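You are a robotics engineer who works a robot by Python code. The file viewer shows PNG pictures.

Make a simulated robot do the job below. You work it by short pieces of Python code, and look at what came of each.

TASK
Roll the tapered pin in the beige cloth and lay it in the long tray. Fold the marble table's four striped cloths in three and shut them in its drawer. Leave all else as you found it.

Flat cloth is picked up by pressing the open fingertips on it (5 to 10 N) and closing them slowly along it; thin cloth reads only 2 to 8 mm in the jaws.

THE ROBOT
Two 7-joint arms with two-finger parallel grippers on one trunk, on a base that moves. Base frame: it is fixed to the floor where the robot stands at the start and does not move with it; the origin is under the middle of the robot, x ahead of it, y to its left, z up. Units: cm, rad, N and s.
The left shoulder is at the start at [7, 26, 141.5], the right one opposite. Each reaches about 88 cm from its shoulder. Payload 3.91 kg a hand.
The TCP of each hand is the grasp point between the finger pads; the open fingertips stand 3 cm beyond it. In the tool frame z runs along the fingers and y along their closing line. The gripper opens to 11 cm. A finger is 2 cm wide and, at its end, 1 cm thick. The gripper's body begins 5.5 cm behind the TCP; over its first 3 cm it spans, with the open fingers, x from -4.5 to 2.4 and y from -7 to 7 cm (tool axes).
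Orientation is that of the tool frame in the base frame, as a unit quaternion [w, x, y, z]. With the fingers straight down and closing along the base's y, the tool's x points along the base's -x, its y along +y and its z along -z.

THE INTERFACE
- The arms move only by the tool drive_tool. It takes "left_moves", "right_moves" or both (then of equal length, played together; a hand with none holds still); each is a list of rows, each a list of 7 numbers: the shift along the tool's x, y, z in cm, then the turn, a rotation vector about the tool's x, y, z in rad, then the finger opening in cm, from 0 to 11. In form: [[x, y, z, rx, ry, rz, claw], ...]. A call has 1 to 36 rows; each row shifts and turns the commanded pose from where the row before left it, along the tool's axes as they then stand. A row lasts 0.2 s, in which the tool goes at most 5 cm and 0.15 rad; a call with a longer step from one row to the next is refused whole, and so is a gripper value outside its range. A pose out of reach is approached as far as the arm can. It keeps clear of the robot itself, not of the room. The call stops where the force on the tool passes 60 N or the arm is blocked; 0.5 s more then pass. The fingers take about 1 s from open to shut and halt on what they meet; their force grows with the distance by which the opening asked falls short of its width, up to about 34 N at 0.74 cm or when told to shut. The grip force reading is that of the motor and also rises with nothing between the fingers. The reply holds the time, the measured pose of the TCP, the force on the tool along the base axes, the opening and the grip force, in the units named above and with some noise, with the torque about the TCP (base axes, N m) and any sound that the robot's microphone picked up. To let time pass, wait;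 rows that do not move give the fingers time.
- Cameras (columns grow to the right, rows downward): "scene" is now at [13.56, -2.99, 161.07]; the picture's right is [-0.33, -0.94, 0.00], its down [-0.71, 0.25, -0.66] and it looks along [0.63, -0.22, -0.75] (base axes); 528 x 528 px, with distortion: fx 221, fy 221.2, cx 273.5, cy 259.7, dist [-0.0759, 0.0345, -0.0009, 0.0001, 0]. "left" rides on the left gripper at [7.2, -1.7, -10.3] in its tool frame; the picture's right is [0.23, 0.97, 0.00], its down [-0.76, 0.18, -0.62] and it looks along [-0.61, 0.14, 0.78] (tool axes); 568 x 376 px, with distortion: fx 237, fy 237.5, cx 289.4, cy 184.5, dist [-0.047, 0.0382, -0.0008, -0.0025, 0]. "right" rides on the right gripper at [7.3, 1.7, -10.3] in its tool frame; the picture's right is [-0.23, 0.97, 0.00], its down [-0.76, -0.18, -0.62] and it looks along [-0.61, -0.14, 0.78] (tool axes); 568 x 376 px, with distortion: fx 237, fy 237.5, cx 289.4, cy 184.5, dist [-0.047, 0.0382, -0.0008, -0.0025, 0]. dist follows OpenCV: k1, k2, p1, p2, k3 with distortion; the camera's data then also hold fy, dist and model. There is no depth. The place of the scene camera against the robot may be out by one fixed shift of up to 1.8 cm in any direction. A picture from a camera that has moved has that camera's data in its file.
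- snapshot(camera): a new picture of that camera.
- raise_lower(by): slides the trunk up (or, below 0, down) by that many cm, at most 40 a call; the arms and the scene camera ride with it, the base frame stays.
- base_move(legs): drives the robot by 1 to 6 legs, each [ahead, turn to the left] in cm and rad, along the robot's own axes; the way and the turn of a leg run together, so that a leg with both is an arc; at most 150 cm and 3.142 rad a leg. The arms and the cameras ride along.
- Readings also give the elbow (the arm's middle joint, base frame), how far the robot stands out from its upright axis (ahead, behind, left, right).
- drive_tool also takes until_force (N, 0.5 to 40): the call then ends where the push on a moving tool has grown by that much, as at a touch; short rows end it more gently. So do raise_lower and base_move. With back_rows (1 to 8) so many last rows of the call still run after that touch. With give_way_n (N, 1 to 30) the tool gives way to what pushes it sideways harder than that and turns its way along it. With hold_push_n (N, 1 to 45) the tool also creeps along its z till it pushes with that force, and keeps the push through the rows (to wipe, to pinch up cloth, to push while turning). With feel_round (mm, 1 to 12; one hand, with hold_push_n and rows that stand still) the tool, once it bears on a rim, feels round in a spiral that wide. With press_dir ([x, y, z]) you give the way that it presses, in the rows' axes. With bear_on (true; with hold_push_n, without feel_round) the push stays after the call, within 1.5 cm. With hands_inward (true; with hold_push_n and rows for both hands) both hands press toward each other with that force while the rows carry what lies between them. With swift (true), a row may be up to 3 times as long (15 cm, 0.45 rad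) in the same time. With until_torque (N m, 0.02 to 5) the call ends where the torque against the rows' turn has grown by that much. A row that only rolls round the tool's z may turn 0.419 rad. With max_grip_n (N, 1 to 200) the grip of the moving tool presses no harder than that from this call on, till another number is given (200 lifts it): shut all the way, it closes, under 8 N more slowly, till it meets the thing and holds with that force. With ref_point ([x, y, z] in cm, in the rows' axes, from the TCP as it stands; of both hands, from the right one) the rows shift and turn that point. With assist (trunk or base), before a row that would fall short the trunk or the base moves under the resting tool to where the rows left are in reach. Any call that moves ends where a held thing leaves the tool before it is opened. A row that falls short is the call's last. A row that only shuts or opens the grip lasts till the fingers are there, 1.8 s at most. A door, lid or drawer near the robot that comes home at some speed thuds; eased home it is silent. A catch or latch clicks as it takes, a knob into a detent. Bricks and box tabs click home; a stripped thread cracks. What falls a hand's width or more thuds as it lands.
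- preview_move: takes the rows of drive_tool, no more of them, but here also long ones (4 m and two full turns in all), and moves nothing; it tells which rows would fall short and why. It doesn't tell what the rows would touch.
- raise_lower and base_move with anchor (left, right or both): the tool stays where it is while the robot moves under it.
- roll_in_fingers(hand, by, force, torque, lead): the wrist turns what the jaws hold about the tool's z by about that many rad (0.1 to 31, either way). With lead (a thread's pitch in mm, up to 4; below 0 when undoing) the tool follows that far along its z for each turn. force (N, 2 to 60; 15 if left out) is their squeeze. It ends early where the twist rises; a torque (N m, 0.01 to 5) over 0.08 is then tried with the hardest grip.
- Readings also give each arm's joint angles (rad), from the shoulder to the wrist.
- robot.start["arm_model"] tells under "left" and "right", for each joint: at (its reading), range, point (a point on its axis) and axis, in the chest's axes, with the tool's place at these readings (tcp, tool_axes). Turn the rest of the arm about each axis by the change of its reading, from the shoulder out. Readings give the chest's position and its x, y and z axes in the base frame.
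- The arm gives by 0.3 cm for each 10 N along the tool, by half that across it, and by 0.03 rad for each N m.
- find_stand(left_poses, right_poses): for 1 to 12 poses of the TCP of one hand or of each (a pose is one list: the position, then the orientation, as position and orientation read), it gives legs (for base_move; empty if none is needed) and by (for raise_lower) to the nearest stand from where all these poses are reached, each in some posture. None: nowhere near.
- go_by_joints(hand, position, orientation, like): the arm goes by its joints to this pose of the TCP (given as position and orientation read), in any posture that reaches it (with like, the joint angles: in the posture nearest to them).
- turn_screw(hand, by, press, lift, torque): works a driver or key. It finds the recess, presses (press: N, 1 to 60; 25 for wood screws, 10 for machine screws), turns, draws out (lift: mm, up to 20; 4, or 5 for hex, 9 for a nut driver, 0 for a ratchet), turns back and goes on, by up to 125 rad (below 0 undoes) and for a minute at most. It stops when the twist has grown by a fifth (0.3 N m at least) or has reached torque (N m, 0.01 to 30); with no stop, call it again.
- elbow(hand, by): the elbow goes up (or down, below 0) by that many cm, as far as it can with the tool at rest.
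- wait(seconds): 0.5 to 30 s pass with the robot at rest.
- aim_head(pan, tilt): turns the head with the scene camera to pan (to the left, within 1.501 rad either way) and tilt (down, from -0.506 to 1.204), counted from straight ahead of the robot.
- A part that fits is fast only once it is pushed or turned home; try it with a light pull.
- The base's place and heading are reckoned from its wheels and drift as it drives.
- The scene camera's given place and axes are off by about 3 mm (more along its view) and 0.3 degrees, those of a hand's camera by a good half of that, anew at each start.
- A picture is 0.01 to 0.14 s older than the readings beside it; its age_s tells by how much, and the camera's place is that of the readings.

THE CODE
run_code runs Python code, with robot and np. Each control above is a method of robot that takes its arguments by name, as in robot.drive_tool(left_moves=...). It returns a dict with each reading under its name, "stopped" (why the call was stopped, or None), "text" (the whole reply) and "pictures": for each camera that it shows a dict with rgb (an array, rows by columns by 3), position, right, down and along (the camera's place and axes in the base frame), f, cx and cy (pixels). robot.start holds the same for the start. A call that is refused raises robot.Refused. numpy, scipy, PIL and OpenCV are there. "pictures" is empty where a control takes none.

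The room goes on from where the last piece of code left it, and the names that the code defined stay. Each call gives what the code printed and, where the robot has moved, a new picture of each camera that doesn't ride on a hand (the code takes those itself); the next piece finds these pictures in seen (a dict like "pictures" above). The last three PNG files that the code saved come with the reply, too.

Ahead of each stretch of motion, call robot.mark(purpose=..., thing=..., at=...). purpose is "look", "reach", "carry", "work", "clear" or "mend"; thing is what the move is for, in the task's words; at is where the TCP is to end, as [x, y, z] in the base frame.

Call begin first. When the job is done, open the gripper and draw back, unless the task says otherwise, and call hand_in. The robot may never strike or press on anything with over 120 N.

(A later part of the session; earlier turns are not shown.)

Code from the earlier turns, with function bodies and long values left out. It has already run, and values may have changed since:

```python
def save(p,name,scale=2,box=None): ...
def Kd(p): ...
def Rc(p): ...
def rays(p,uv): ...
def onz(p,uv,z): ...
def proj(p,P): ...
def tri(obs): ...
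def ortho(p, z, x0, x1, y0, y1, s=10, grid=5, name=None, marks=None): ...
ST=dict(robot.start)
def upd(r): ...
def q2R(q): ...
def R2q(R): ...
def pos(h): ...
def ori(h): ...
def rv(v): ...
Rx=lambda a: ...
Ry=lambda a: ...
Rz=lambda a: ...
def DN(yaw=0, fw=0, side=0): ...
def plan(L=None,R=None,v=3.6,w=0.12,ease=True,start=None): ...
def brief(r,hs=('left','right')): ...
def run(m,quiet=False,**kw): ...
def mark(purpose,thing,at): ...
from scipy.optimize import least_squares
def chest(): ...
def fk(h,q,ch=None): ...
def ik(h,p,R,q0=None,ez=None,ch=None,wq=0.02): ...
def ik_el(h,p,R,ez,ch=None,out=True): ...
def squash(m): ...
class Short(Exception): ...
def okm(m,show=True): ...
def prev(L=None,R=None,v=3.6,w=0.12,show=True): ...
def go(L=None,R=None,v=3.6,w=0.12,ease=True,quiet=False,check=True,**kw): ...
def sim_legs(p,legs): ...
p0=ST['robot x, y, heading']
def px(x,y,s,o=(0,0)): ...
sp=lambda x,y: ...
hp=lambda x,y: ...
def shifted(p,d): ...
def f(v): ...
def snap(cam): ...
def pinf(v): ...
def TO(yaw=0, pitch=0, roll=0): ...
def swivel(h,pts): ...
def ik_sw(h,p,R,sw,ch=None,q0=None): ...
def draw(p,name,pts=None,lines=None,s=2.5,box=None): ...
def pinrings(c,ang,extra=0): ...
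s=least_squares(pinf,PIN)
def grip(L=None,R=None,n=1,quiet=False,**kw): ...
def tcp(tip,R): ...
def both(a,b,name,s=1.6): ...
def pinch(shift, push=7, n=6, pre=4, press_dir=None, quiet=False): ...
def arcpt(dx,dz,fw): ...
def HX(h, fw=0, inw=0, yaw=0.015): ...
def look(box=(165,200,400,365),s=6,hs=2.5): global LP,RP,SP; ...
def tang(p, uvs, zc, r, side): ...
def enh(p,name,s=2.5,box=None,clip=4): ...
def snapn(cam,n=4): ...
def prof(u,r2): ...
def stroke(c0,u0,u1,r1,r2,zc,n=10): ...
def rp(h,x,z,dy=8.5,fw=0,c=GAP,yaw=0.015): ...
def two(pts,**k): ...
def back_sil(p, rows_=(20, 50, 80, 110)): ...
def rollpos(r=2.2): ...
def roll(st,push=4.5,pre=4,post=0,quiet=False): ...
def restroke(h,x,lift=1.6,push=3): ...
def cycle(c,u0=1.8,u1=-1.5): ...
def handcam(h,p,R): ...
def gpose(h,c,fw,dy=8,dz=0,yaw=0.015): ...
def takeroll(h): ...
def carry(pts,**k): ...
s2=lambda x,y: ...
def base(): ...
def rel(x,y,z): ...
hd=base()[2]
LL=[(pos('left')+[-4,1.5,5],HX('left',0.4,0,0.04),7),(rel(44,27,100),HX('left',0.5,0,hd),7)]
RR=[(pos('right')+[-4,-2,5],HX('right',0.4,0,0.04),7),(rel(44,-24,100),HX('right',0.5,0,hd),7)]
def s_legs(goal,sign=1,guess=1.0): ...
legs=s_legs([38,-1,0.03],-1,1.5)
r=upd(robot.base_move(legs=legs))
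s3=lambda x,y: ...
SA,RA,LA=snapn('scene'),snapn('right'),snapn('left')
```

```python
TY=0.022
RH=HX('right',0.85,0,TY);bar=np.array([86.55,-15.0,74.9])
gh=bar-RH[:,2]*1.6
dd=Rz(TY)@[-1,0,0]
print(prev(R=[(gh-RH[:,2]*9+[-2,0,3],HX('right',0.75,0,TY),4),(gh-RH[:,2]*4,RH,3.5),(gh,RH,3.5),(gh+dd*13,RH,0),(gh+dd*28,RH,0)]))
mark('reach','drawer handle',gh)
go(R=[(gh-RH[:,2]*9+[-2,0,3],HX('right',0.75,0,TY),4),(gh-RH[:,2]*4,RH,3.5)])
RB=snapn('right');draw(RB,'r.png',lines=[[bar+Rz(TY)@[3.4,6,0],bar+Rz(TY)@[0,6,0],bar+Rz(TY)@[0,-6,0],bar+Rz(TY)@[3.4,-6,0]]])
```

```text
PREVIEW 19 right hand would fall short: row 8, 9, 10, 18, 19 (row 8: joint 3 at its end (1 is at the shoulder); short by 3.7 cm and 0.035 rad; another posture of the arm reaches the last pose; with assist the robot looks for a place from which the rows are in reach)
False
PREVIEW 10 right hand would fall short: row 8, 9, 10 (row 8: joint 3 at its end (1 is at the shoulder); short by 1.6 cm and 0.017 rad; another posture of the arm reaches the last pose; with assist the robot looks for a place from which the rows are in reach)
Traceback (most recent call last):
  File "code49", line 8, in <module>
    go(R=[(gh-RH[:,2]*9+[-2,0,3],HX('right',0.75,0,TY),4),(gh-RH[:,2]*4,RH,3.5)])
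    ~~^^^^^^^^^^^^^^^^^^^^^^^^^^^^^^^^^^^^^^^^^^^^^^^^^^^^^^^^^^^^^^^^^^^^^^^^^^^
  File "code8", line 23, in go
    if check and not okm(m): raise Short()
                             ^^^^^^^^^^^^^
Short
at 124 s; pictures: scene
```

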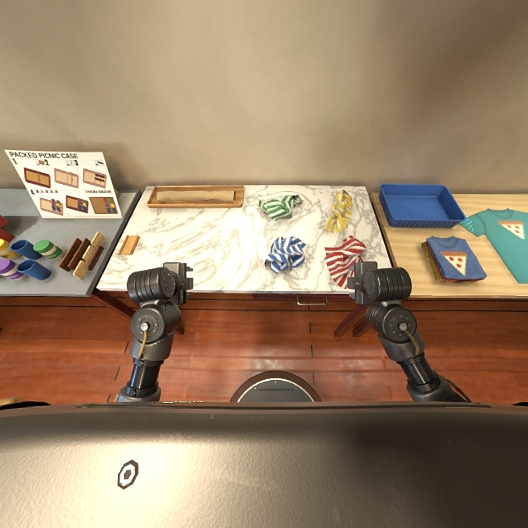

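```python
def ptxt(L=None,R=None,v=3.6,w=0.12):
    m=plan(L,R,v,w);t=robot.preview_move(**squash(m))['text']
    return '%d '%len(next(iter(m.values())))+' / '.join(x[:170] for x in t.split('\n'))
for fw in (0.6,0.7,0.85,1.0):
  RH=HX('right',fw,0,TY);gh=bar-RH[:,2]*1.6
  for mid in ([78,-23,91],[76,-20,88],[79,-17,92]):
    print(fw,mid,ptxt(R=[(mid,HX('right',fw,0,TY),4),(gh-RH[:,2]*4,RH,3.5),(gh,RH,3.5),(gh+dd*13,RH,0),(gh+dd*27,RH,0)]))
RH=HX('right',0.85,0,TY);gh=bar-RH[:,2]*1.6
for p_ in (gh-RH[:,2]*4,gh,gh+dd*27):
    for sw in (0.2,0.6,1.0): print(ik_sw('right',p_,RH,sw,q0=[0.2,0.2,-0.4,1.2,0,-0.5,-1.3]))
```

```text
0.6 [78, -23, 91] 18 every row is in reach
0.6 [76, -20, 88] 18 every row is in reach
0.6 [79, -17, 92] 18 every row is in reach
0.7 [78, -23, 91] 18 every row is in reach
0.7 [76, -20, 88] 18 every row is in reach
0.7 [79, -17, 92] 18 every row is in reach
0.85 [78, -23, 91] 18 every row is in reach
0.85 [76, -20, 88] 18 every row is in reach
0.85 [79, -17, 92] 18 right hand would fall short: row 7, 8, 9, 17, 18 (row 7: joint 3 at its end (1 is at the shoulder); short by 3.1 cm and 0.0 rad; another posture of the arm reaches the la
1.0 [78, -23, 91] 19 every row is in reach
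1.0 [76, -20, 88] 18 every row is in reach
1.0 [79, -17, 92] 19 right hand would fall short: row 8, 9, 10, 11, 17, 18, 19 (row 8: joint 3 at its end (1 is at the shoulder); short by 1.8 cm and 0.0 rad; another posture of the arm reach
(array([-0.08,  0.18, -0.79,  1.41,  0.6 , -0.49, -1.23]), np.float64(3.379313481377949e-14), array([ 46.21, -31.64, 103.89]))
(array([ 0.06,  0.3 , -1.11,  1.39,  0.74, -0.61, -1.  ]), np.float64(4.5346064449870603e-13), array([ 50.81, -35.24, 104.69]))
(array([ 0.22,  0.36, -1.44,  1.37,  0.83, -0.74, -0.77]), np.float64(9.853637013452472e-11), array([ 55.79, -37.27, 106.06]))
(array([-0.02,  0.11, -0.71,  1.22,  0.51, -0.4 , -1.21]), np.float64(1.6704395651167017e-11), array([ 48.73, -29.21, 103.69]))
(array([ 0.1 ,  0.23, -1.04,  1.2 ,  0.62, -0.52, -0.94]), np.float64(4.810463486079351e-12), array([ 52.56, -32.77, 104.44]))
(array([ 0.24,  0.3 , -1.37,  1.19,  0.69, -0.64, -0.68]), np.float64(7.668270152675506e-15), array([ 56.89, -34.99, 105.77]))
(array([ 0.  ,  0.29, -1.95,  1.28,  1.46, -0.7 , -0.8 ]), np.float64(2.171983467276508), array([ 46.32, -35.19, 104.49]))
(array([ 0.03,  0.28, -2.  ,  1.27,  1.46, -0.74, -0.77]), np.float64(3.2897799993473504), array([ 47.18, -34.89, 104.42]))
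(array([ 0.07,  0.27, -2.07,  1.25,  1.46, -0.8 , -0.72]), np.float64(4.386825761962685), array([ 48.54, -34.42, 104.35]))
at 124 s; pictures: scene
```

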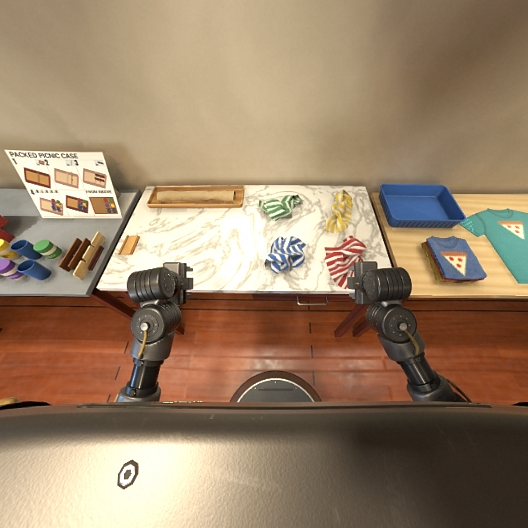

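```python
RH=HX('right',0.75,0,TY);gh=bar-RH[:,2]*1.7
mark('reach','drawer handle',gh)
go(R=[([79,-23,90],RH,4),(gh-RH[:,2]*3.5,RH,3.2)])
RB=snapn('right');draw(RB,'r.png',lines=[[bar+Rz(TY)@[3.4,6,0],bar+Rz(TY)@[0,6,0],bar+Rz(TY)@[0,-6,0],bar+Rz(TY)@[3.4,-6,0]]])
```

```text
t 126.7 stopped=None
 r p=[83.05, -15.01, 78.69] F=[0.7, 0.1, -0.3] open=3.28 g=0.2 elb=[47.7, -32.1, 103.9] j=[-0.045, 0.195, -0.792, 1.442, 0.552, -0.651, -1.208]
  >> right joints allow a turn about the tool's z of: [1.571, -4.014]
at 127 s; pictures: scene, r.png
```

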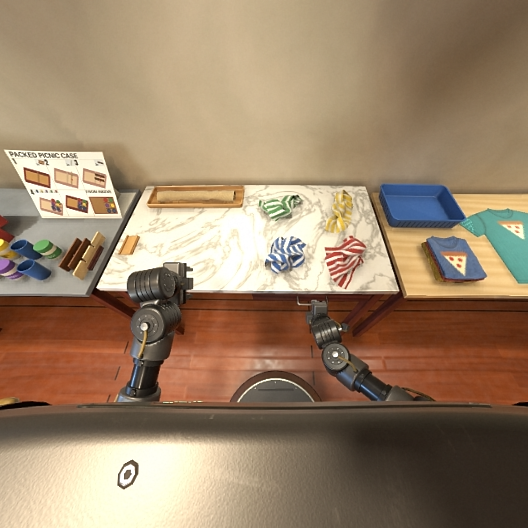

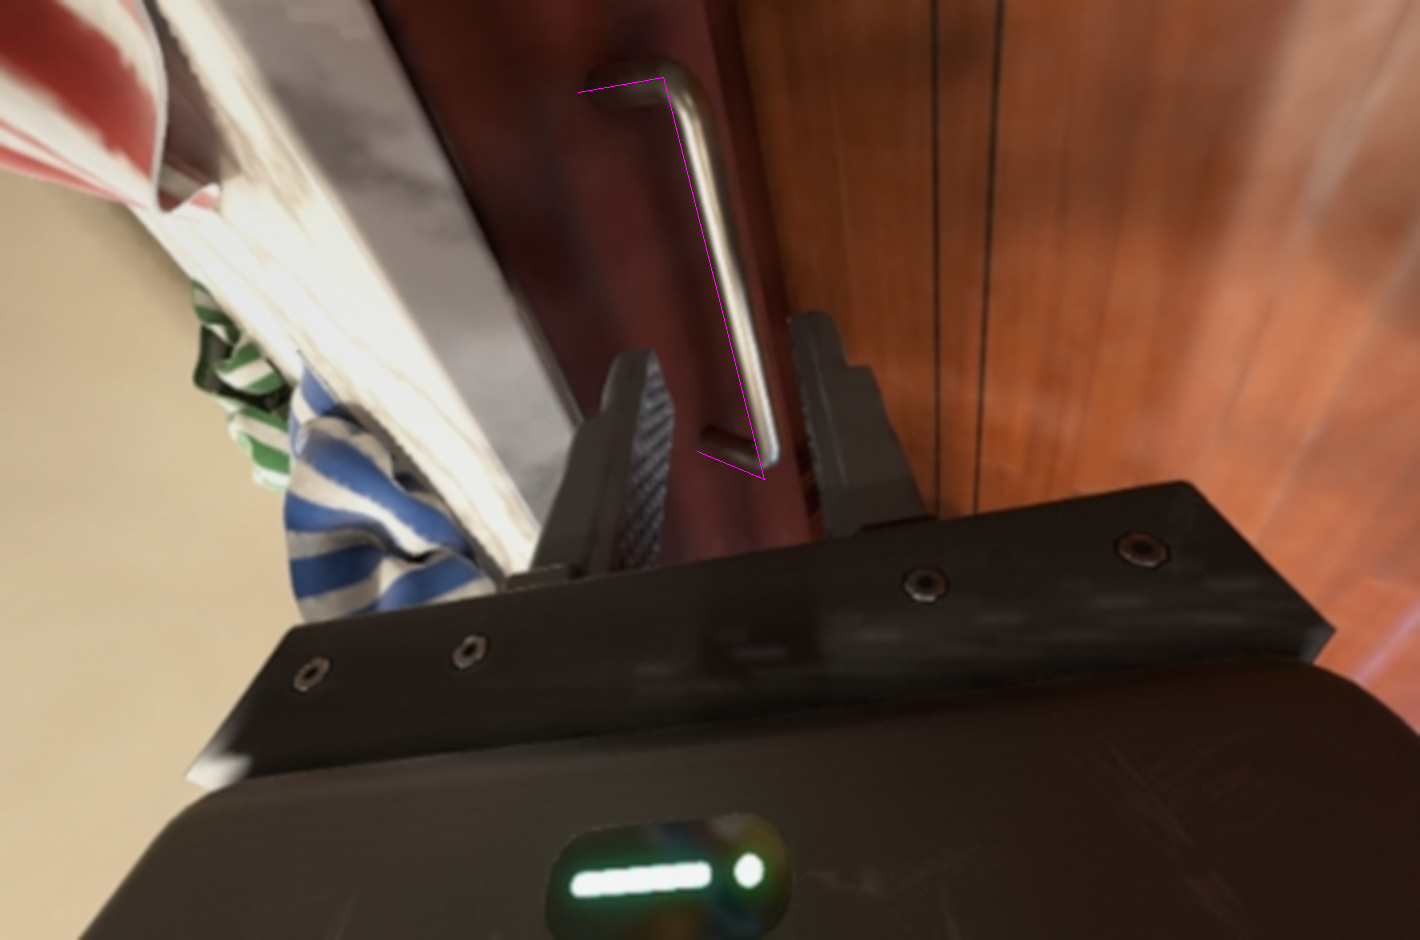

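```python
u=Rz(TY)@[0,1,0];A_=[];b_=[]
for p,uv in ((RA,hp(912,230)),(RA,hp(915,290)),(RB,hp(704,170)),(RB,hp(752,370))):
    n=np.cross(rays(p,[uv])[0],u);n/=np.linalg.norm(n);A_.append(n);b_.append(n@p['position'])
A_.append([0,1,0]);b_.append(-15.3)
bar=np.linalg.lstsq(np.array(A_),np.array(b_),rcond=None)[0];print(bar)
assert np.linalg.norm(bar-[86.5,-15.3,74.7])<0.9
gh=bar-RH[:,2]*1.7
go(R=[(gh,RH,3.0)],v=1.5,quiet=True)
grip(R=0)
mark('work','drawer',gh+dd*25)
r=go(R=[(gh+dd*2.5,RH,0)],v=0.5,ease=False,until_force=25)
```

```text
[ 86.72 -15.3   74.2 ]
t 128.9 stopped=None
 r p=[85.58, -15.35, 75.49] F=[1.2, -0.1, 1.5] open=0.96 g=34.2 elb=[50.4, -30.6, 103.9] j=[0.024, 0.155, -0.764, 1.243, 0.463, -0.55, -1.126]
  >> right joints allow a turn about the tool's z of: [1.571, -4.014]
t 130.5 stopped=None
 r p=[83.29, -15.38, 75.49] F=[6.0, -0.2, 2.6] open=0.96 g=33.5 elb=[48.6, -31.2, 103.8] j=[-0.024, 0.169, -0.784, 1.292, 0.506, -0.545, -1.147]
  >> right joints allow a turn about the tool's z of: [1.571, -3.84]
at 131 s; pictures: scene
```

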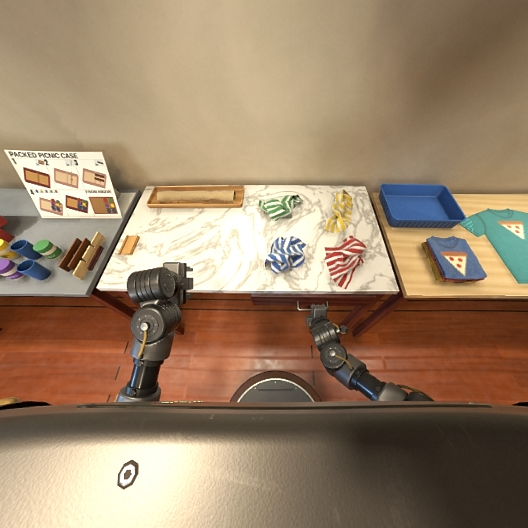

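```python
r=go(R=[(gh+dd*22,RH,0)],v=1.5,give_way_n=10)
look(box=(200,240,420,400),s=6.5)
```

```text
t 133.9 stopped=None
 r p=[63.56, -15.69, 75.49] F=[5.1, 3.3, 2.5] open=0.96 g=34.2 elb=[34.6, -34.0, 106.4] j=[-0.398, 0.241, -0.913, 1.504, 0.787, -0.356, -1.255]
  >> right joints allow a turn about the tool's z of: [2.793, -2.618]
at 134 s; pictures: scene, l.png, r.png, s.png
```

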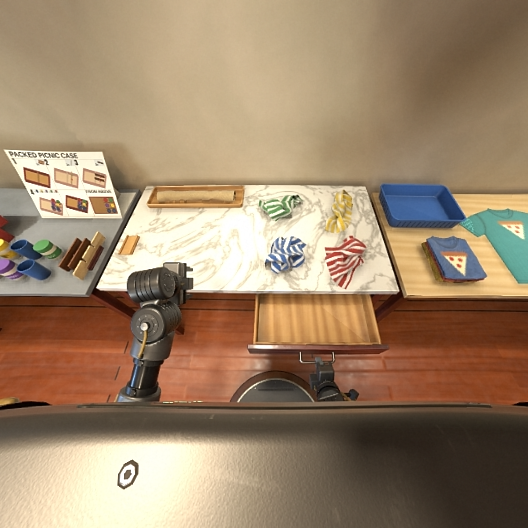

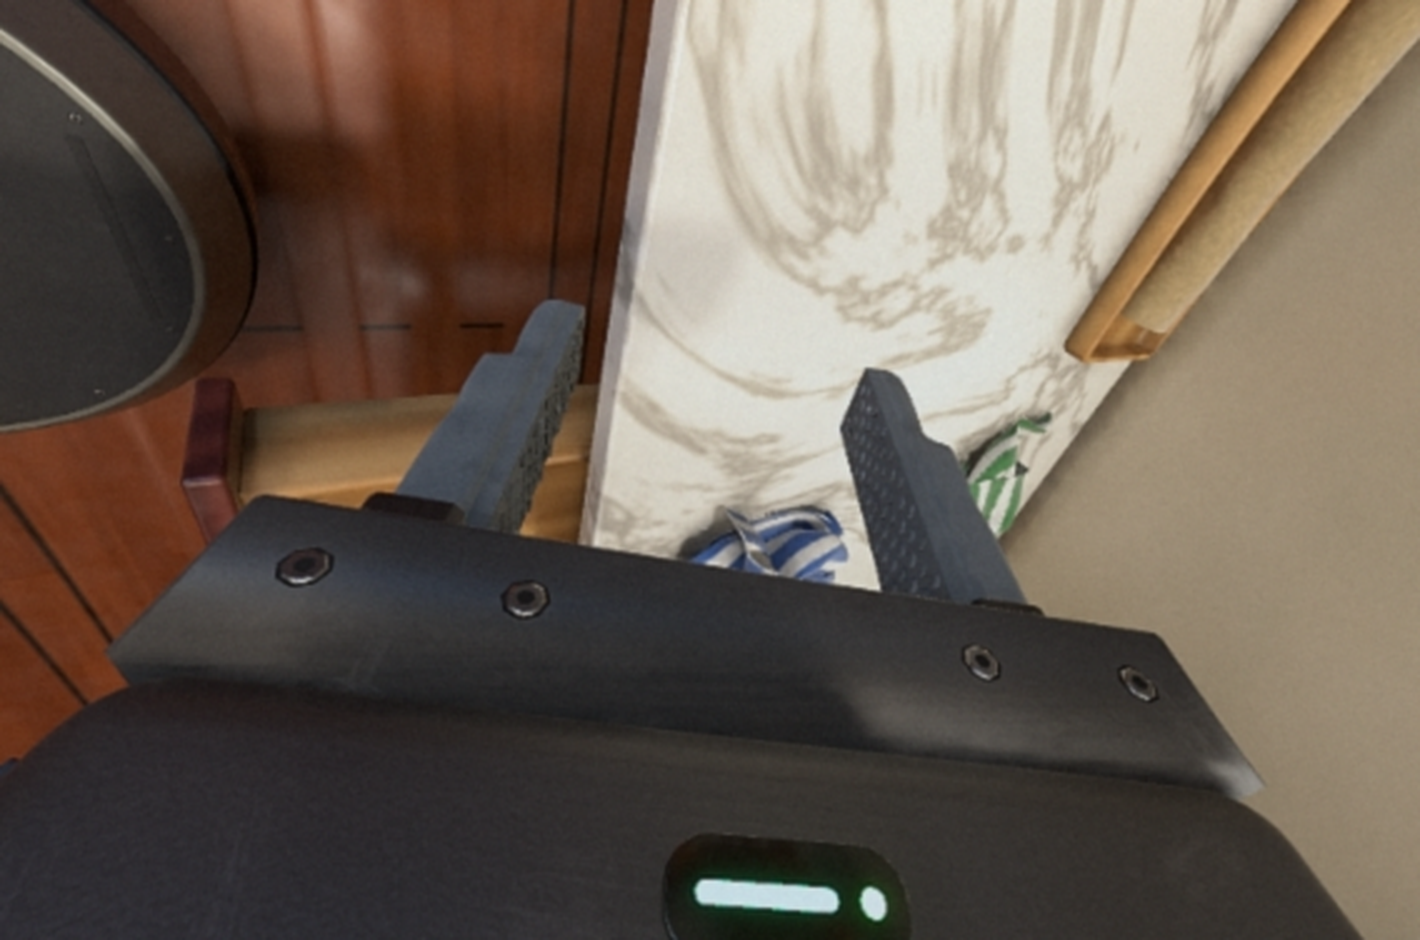

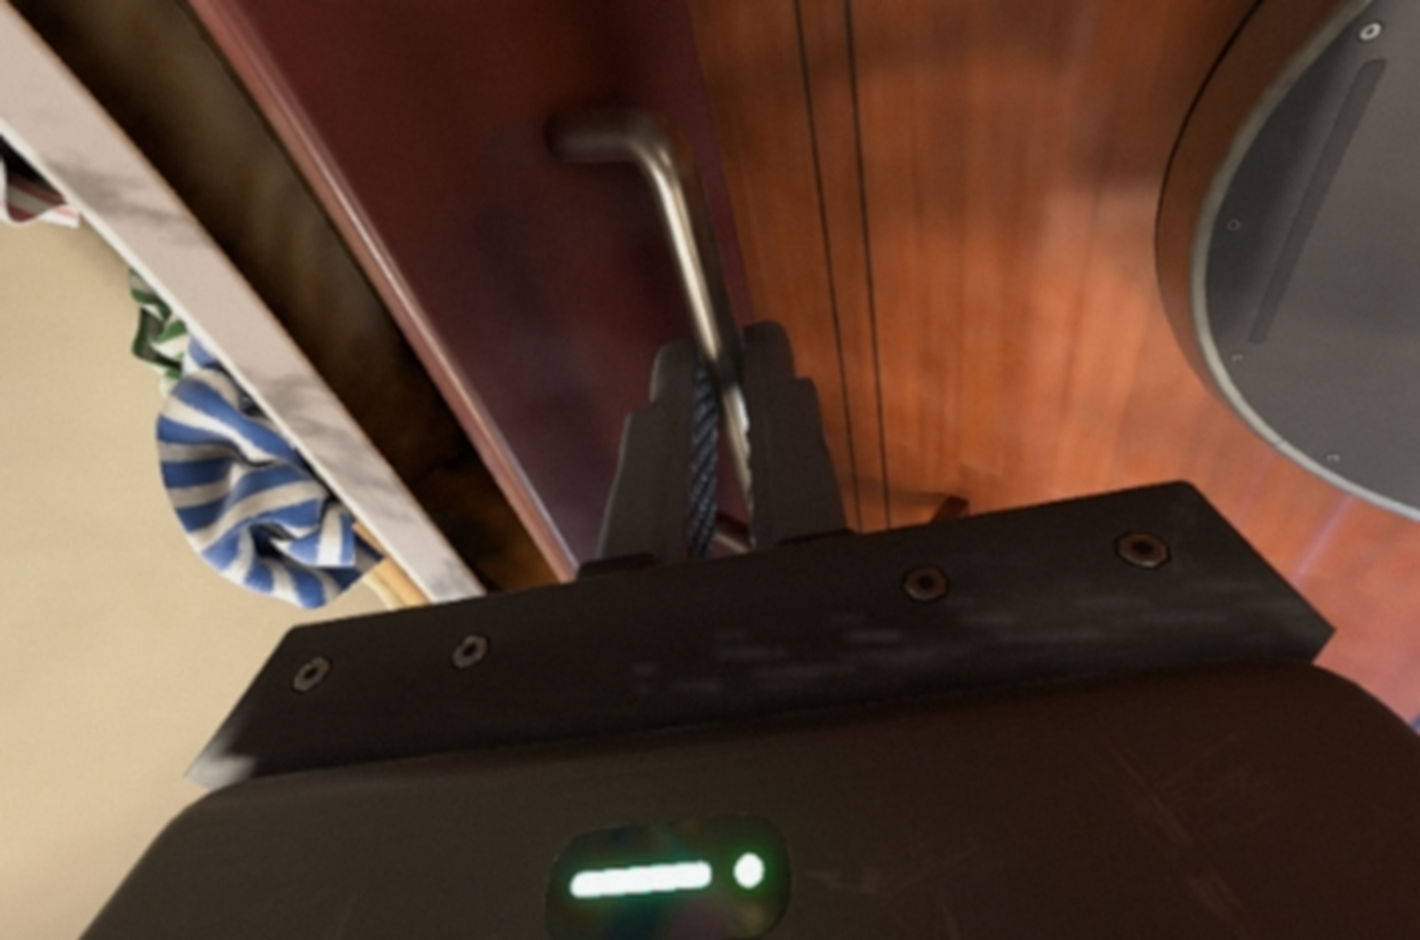

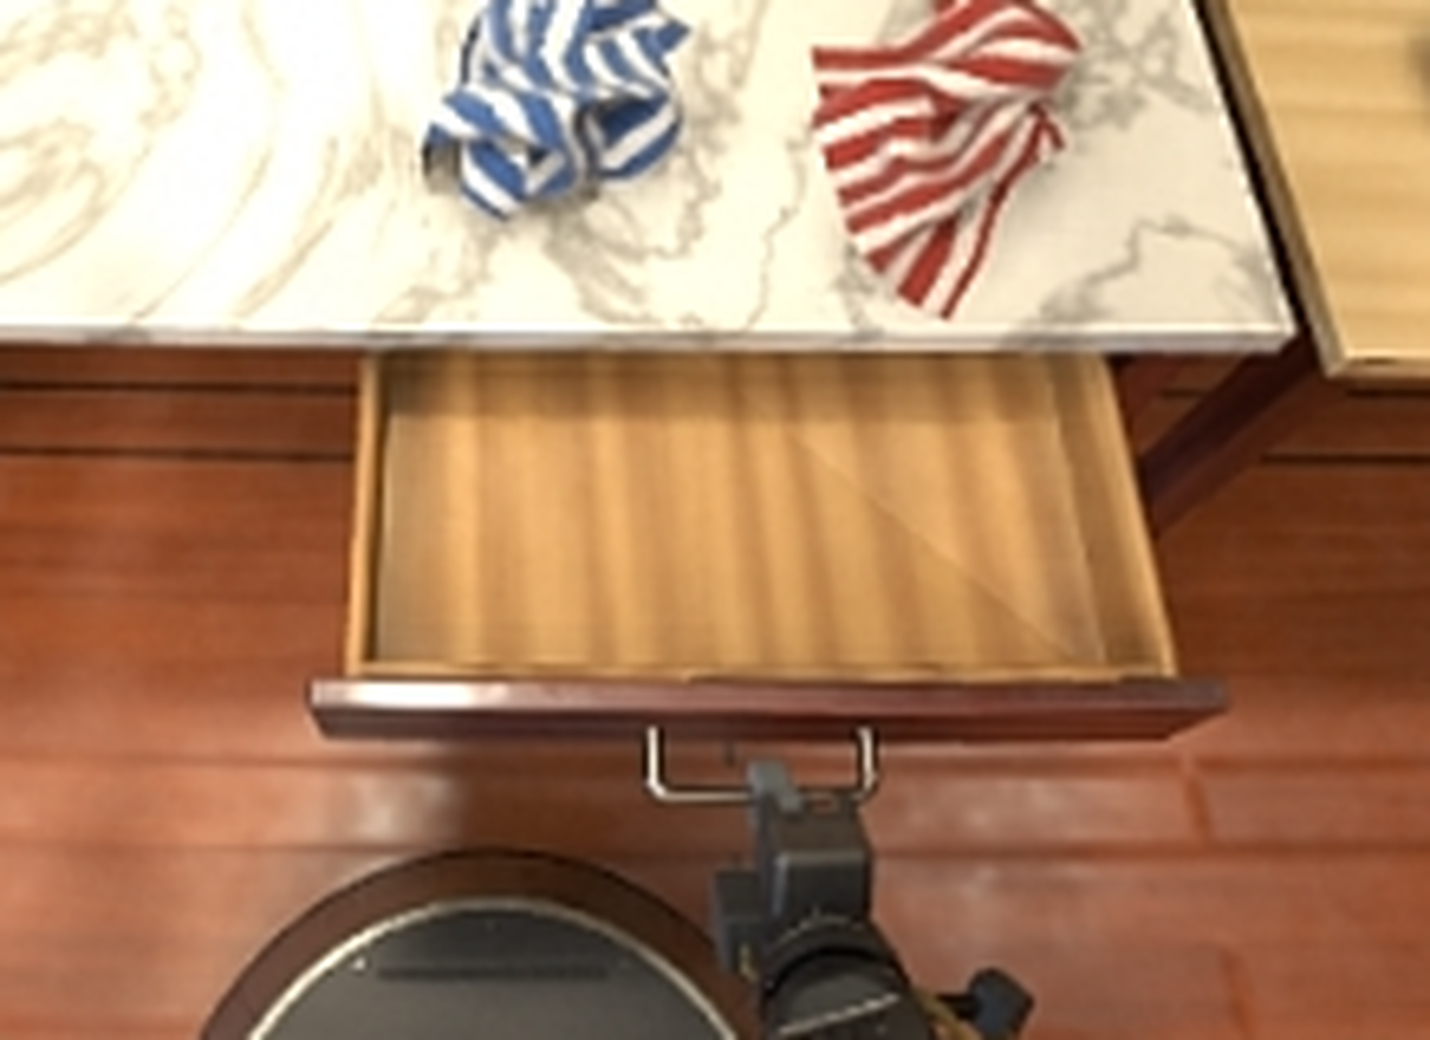

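```python
s4=lambda x,y:px(x,y,6.5,(200,240))
print('front top corner',tri([(SP,s4(312,682)),(LP,hp(222,485))]),tri([(SP,s4(312,702)),(LP,hp(182,482))]))
for z in (77.5,78,78.5,79): print(z,onz(SP,[s4(365,660),s4(1160,662),s4(378,360),s4(1095,360)],z)[:,:2].T.round(1).tolist())
for z in (70,70.5,71,71.5): print(z,onz(SP,[s4(378,655),s4(1103,655),s4(390,400),s4(1050,400)],z)[:,:2].T.round(1).tolist())
print('side wall outer, left cam',[onz(LP,[hp(250,410),hp(590,388),hp(250,485),hp(585,462)],z)[:,:2].T.round(1).tolist() for z in (70.3,78)])
# red stripes along its edge
e=[px(*a,5,(20,0)) for a in [(1470,213),(1463,245),(1450,303),(1424,365),(1385,415),(1350,475),(1310,510)]]
P=onz(RA,e,82.9);print(np.linalg.norm(np.diff(P,axis=0),axis=1))
```

```text
front top corner (array([69.39,  9.34, 78.78]), [array([ 0.2, -0.5]), array([-1.9, -0.4])]) (array([68.16,  9.39, 78.46]), [array([-0.1,  0.2]), array([0.9, 0.1])])
77.5 [[70.8, 71.5, 88.8, 89.9], [6.7, -37.8, 7.2, -37.6]]
78 [[70.6, 71.4, 88.6, 89.7], [6.7, -37.6, 7.1, -37.4]]
78.5 [[70.5, 71.3, 88.4, 89.4], [6.6, -37.4, 7.1, -37.2]]
79 [[70.4, 71.2, 88.2, 89.2], [6.6, -37.1, 7.0, -36.9]]
70 [[72.7, 73.6, 89.2, 90.3], [6.6, -37.8, 6.8, -37.4]]
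70.5 [[72.6, 73.5, 89.0, 90.1], [6.5, -37.6, 6.8, -37.2]]
71 [[72.5, 73.4, 88.8, 89.9], [6.5, -37.4, 6.8, -37.0]]
71.5 [[72.4, 73.3, 88.6, 89.7], [6.5, -37.1, 6.7, -36.8]]
side wall outer, left cam [[[70.2, 92.0, 69.1, 92.5], [7.9, 8.0, 1.8, 0.2]], [[71.3, 88.7, 70.5, 89.1], [13.2, 13.3, 8.4, 7.1]]]
[0.63 1.2  1.52 1.65 1.94 1.69]
at 134 s; pictures: none, as the robot has not moved
```

```python
r=go(R=[(pos('right')+dd*5,ori('right'),0)],v=0.5,ease=False,until_force=15)
DH=pos('right').copy()
save(snapn('scene'),'s.png',6.5,(200,240,420,400))
```

```text
t 136.4 stopped=None
 r p=[58.59, -15.77, 75.5] F=[5.8, 6.2, -0.4] open=0.96 g=34.1 elb=[31.6, -34.2, 107.6] j=[-0.482, 0.246, -0.939, 1.504, 0.834, -0.279, -1.257]
  >> right joints allow a turn about the tool's z of: [3.142, -2.094]
at 136 s; pictures: scene, s.png
```

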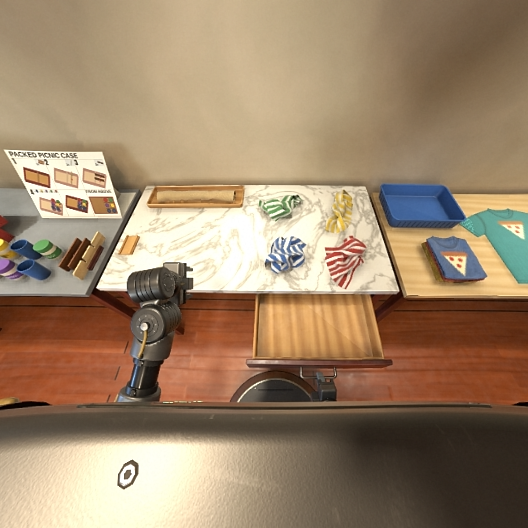

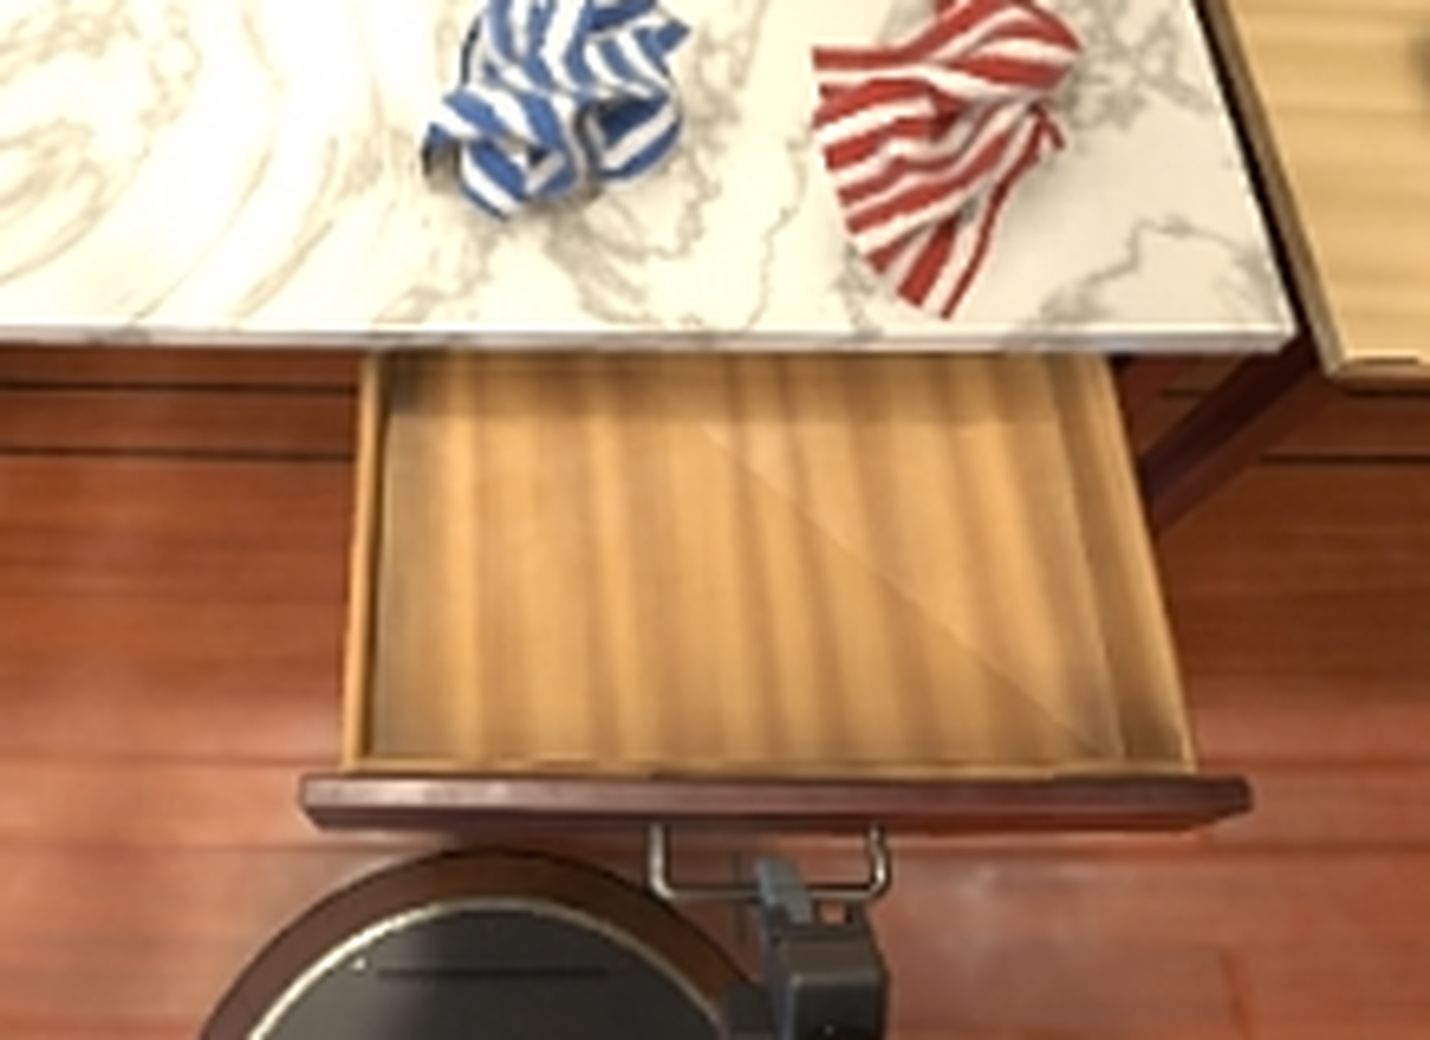

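```python
p=pos('right');Rr=ori('right')
mark('clear','drawer handle',rel(42,-24,99))
grip(R=3.2,quiet=True)
RR=[(p-Rr[:,2]*3.5,Rr,3.2),(p+[-1,-3,9],HX('right',0.65,0,0.02),3.2),(rel(42,-26,99),DN(0.3,0.45),3.0)]
go(R=RR)
print(r['stands out'])
p0=base()
def f(v): return (sim_legs(p0,[[0,v[0]],[v[1],0],[13.0,TY-p0[2]-v[0]],[3,0]])-[57,-22,TY])*[1,1,50]
s=least_squares(f,[-1.2,14]).x;legs=[[0,float(s[0])],[float(s[1]),0],[13.0,float(TY-p0[2]-s[0])],[3.0,0]];print(legs,f(s))
```

```text
PREVIEW 16 right hand would fall short: row 11, 12, 13, 14, 15, 16 (row 11: the arm would meet the robot's body; short by 0.9 cm and 0.035 rad; another posture of the arm reaches the last pose; with assist the robot looks for a place from which the rows are in reach)
Traceback (most recent call last):
  File "code56", line 6, in <module>
    go(R=RR)
    ~~^^^^^^
  File "code8", line 23, in go
    if check and not okm(m): raise Short()
                             ^^^^^^^^^^^^^
Short
at 138 s; pictures: scene
```

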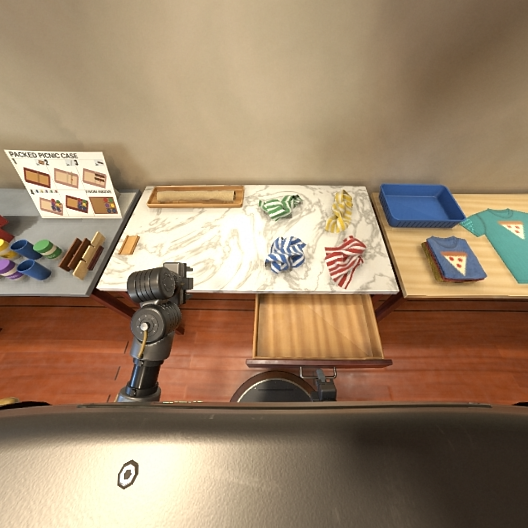

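```python
def first(cands,v=3.6,w=0.12):
    for i,c in enumerate(cands):
        if okm(plan(c.get('L'),c.get('R'),v,w),show=False): print('candidate',i);return c
    okm(plan(cands[0].get('L'),cands[0].get('R'),v,w));raise Short()
c=first([dict(R=[(p-Rr[:,2]*3.5,Rr,3.2),(p+[-1,-4,9],HX('right',0.7,0,0.02),3.2),(rel(43,-26,z),DN(yw,fw),3.0)]) for z in (98,96) for fw in (0.55,0.65,0.75) for yw in (0.1,0.4)])
go(**c)
p0=base()
def f(v): return (sim_legs(p0,[[0,v[0]],[v[1],0],[13.0,TY-p0[2]-v[0]],[3,0]])-[57,-22,TY])*[1,1,50]
s=least_squares(f,[-1.2,14]).x;legs=[[0,float(s[0])],[float(s[1]),0],[13.0,float(TY-p0[2]-s[0])],[3.0,0]];print(legs,f(s),ST['stands out'])
```

```text
candidate 2
t 142.6 stopped=None
 r p=[83.07, -26.68, 97.77] F=[0.8, -0.1, -0.2] open=3.16 g=0.0 elb=[43.0, -35.0, 104.7] j=[-0.201, 0.218, -0.086, 2.185, -0.264, -1.316, 0.405]
  >> right joints allow a turn about the tool's z of: [1.571, -5.585]
[[0, -1.2756472717597893], [14.580329617232755, 0], [13.0, 1.2736472717597893], [3.0, 0]] [-0.  0.  0.] [49.0, 28.0, 37.0, 40.0]
at 143 s; pictures: scene
```

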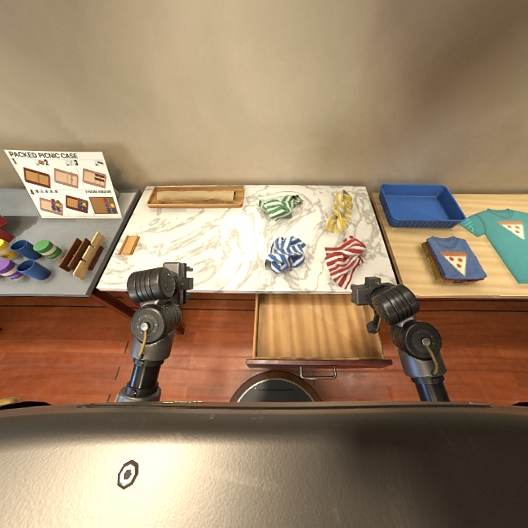

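```python
def f(v): return (sim_legs(p0,[[4,v[0]],[v[1],0],[12.0,TY-p0[2]-v[0]],[3,0]])-[57,-22,TY])*[1,1,50]
s=least_squares(f,[-1.2,14]).x;legs=[[4.0,float(s[0])],[float(s[1]),0],[12.0,float(TY-p0[2]-s[0])],[3.0,0]];print(legs)
mark('reach','red striped cloth',[100,-22,99])
r=upd(robot.base_move(legs=legs));brief(r);print(r['robot x, y, heading'])
SB,RB,LB=snapn('scene'),snapn('right'),snapn('left')
save(SB,'s.png',7,(165,205,385,375));save(RB,'r.png',2.5);save(LB,'l.png',2.5)
```

```text
[[4.0, -1.362776295914965], [12.122825208950509, 0], [12.0, 1.360776295914965], [3.0, 0]]
t 151.6 stopped=None
 l p=[99.66, 5.08, 100.16] F=[-0.1, -0.3, -0.1] open=6.90 g=0.0 elb=[62.9, 7.8, 103.8] j=[-0.082, 0.115, -0.145, 2.201, 0.356, -1.613, -1.742]
 r p=[99.13, -48.7, 97.82] F=[0.8, -0.3, -0.2] open=3.16 g=0.1 elb=[58.9, -55.5, 104.6] j=[-0.201, 0.199, -0.061, 2.183, -0.298, -1.318, 0.407]
[56.11, -21.91, 0.008]
at 152 s; pictures: scene, s.png, r.png, l.png
```

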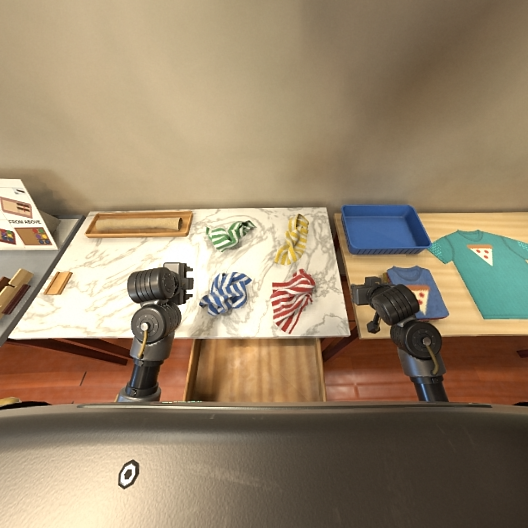

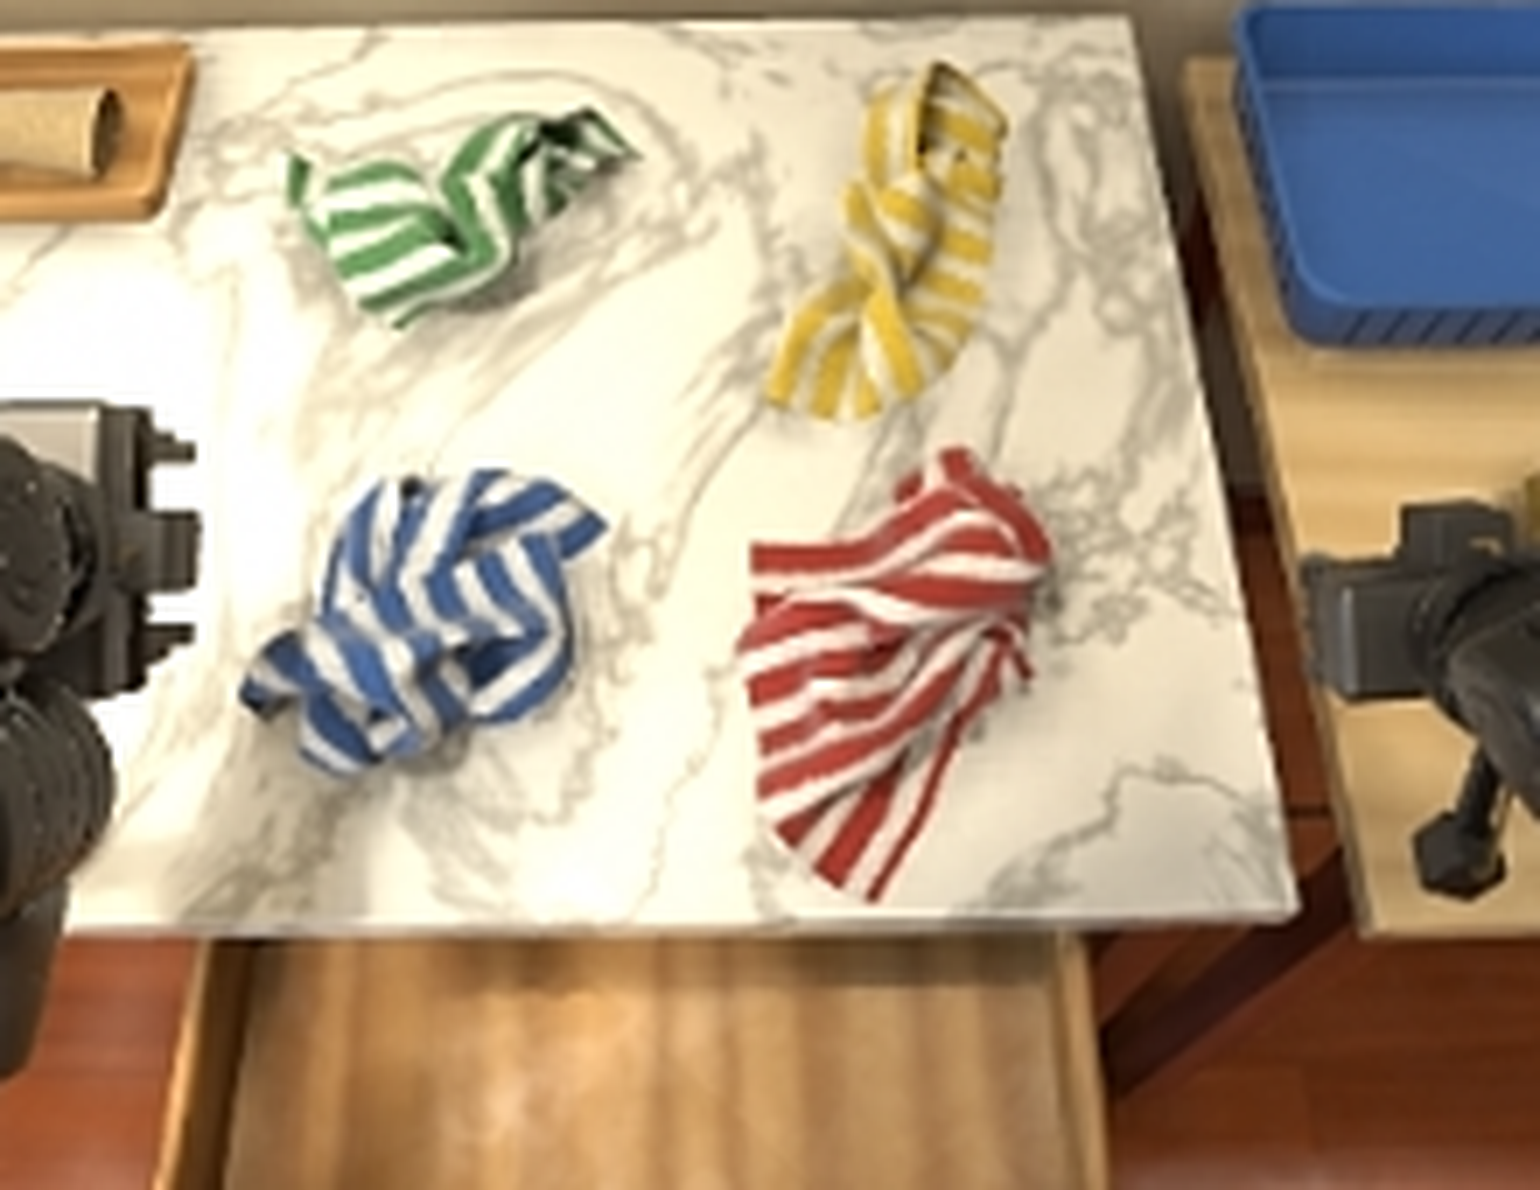

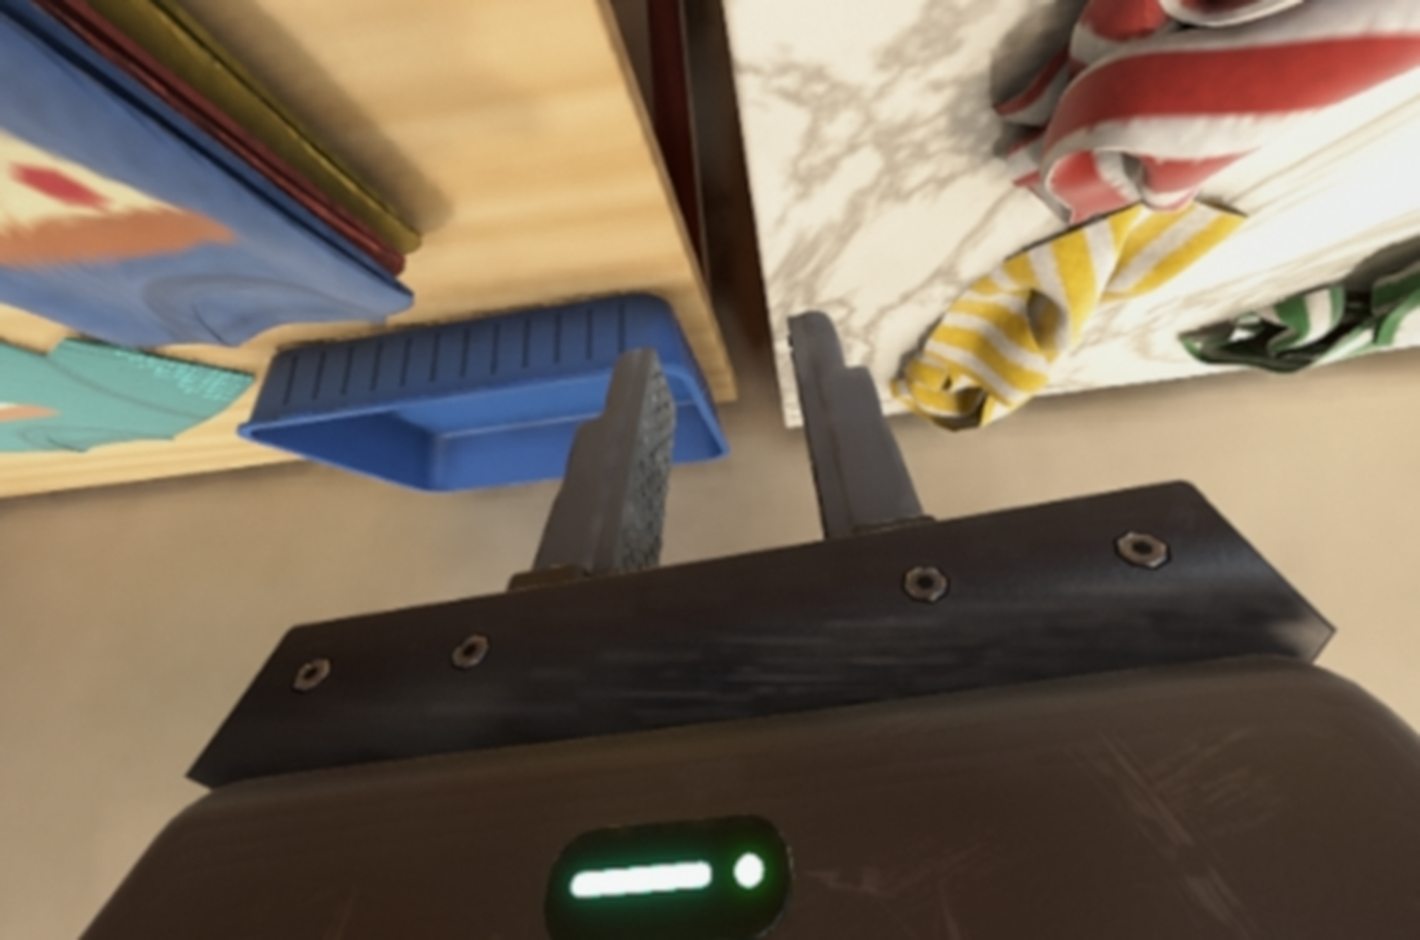

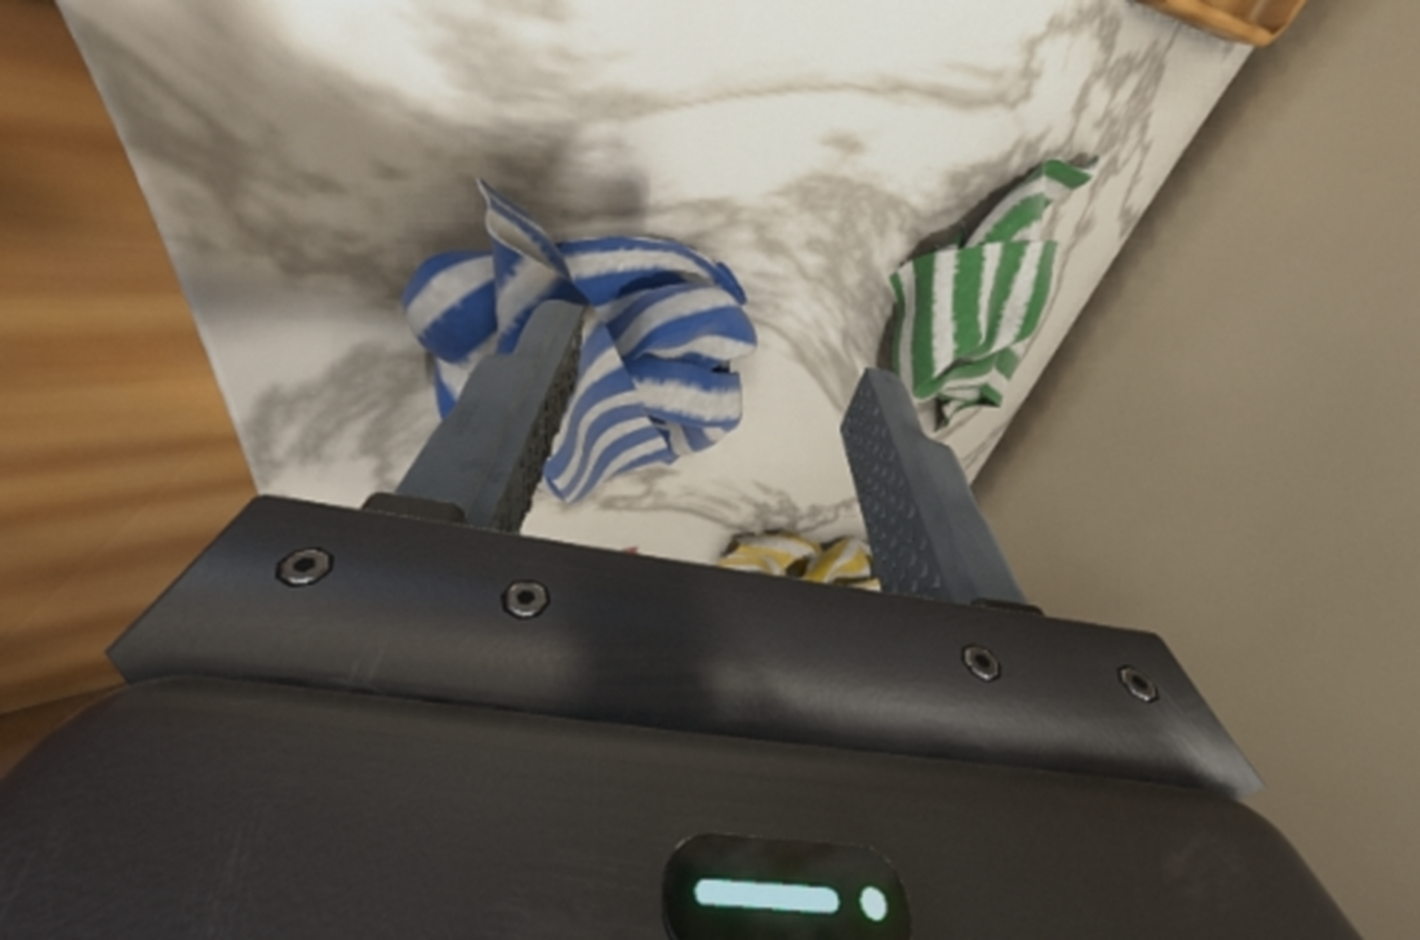

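```python
s5=lambda x,y:px(x,y,7,(165,205))
print('A,B',onz(SB,[s5(752,546)],82.5),onz(SB,[s5(876,903)],82.9))
print('table',onz(SB,[s5(100,918),s5(1297,908),s5(1127,18)],82.3)[:,:2].T, onz(LB,[hp(62,5),hp(255,480)],82.3)[:,:2].T)
print('blue corner',tri([(SB,s5(240,690)),(LB,hp(479,179))]))
ortho(SB,82.4,85,153,-50,20,18,name='o.png');
```

```text
A,B [[108.76 -20.75  82.5 ]] [[ 89.01 -27.02  82.9 ]]
table [[ 87.9   88.84 150.66]
 [ 11.44 -47.98 -46.96]] [[88.18 88.39]
 [ 7.54 -9.58]]
blue corner (array([98.12,  5.35, 85.83]), [array([-0.5,  1.4]), array([5.9, 2.7])])
at 152 s; pictures: o.png
```

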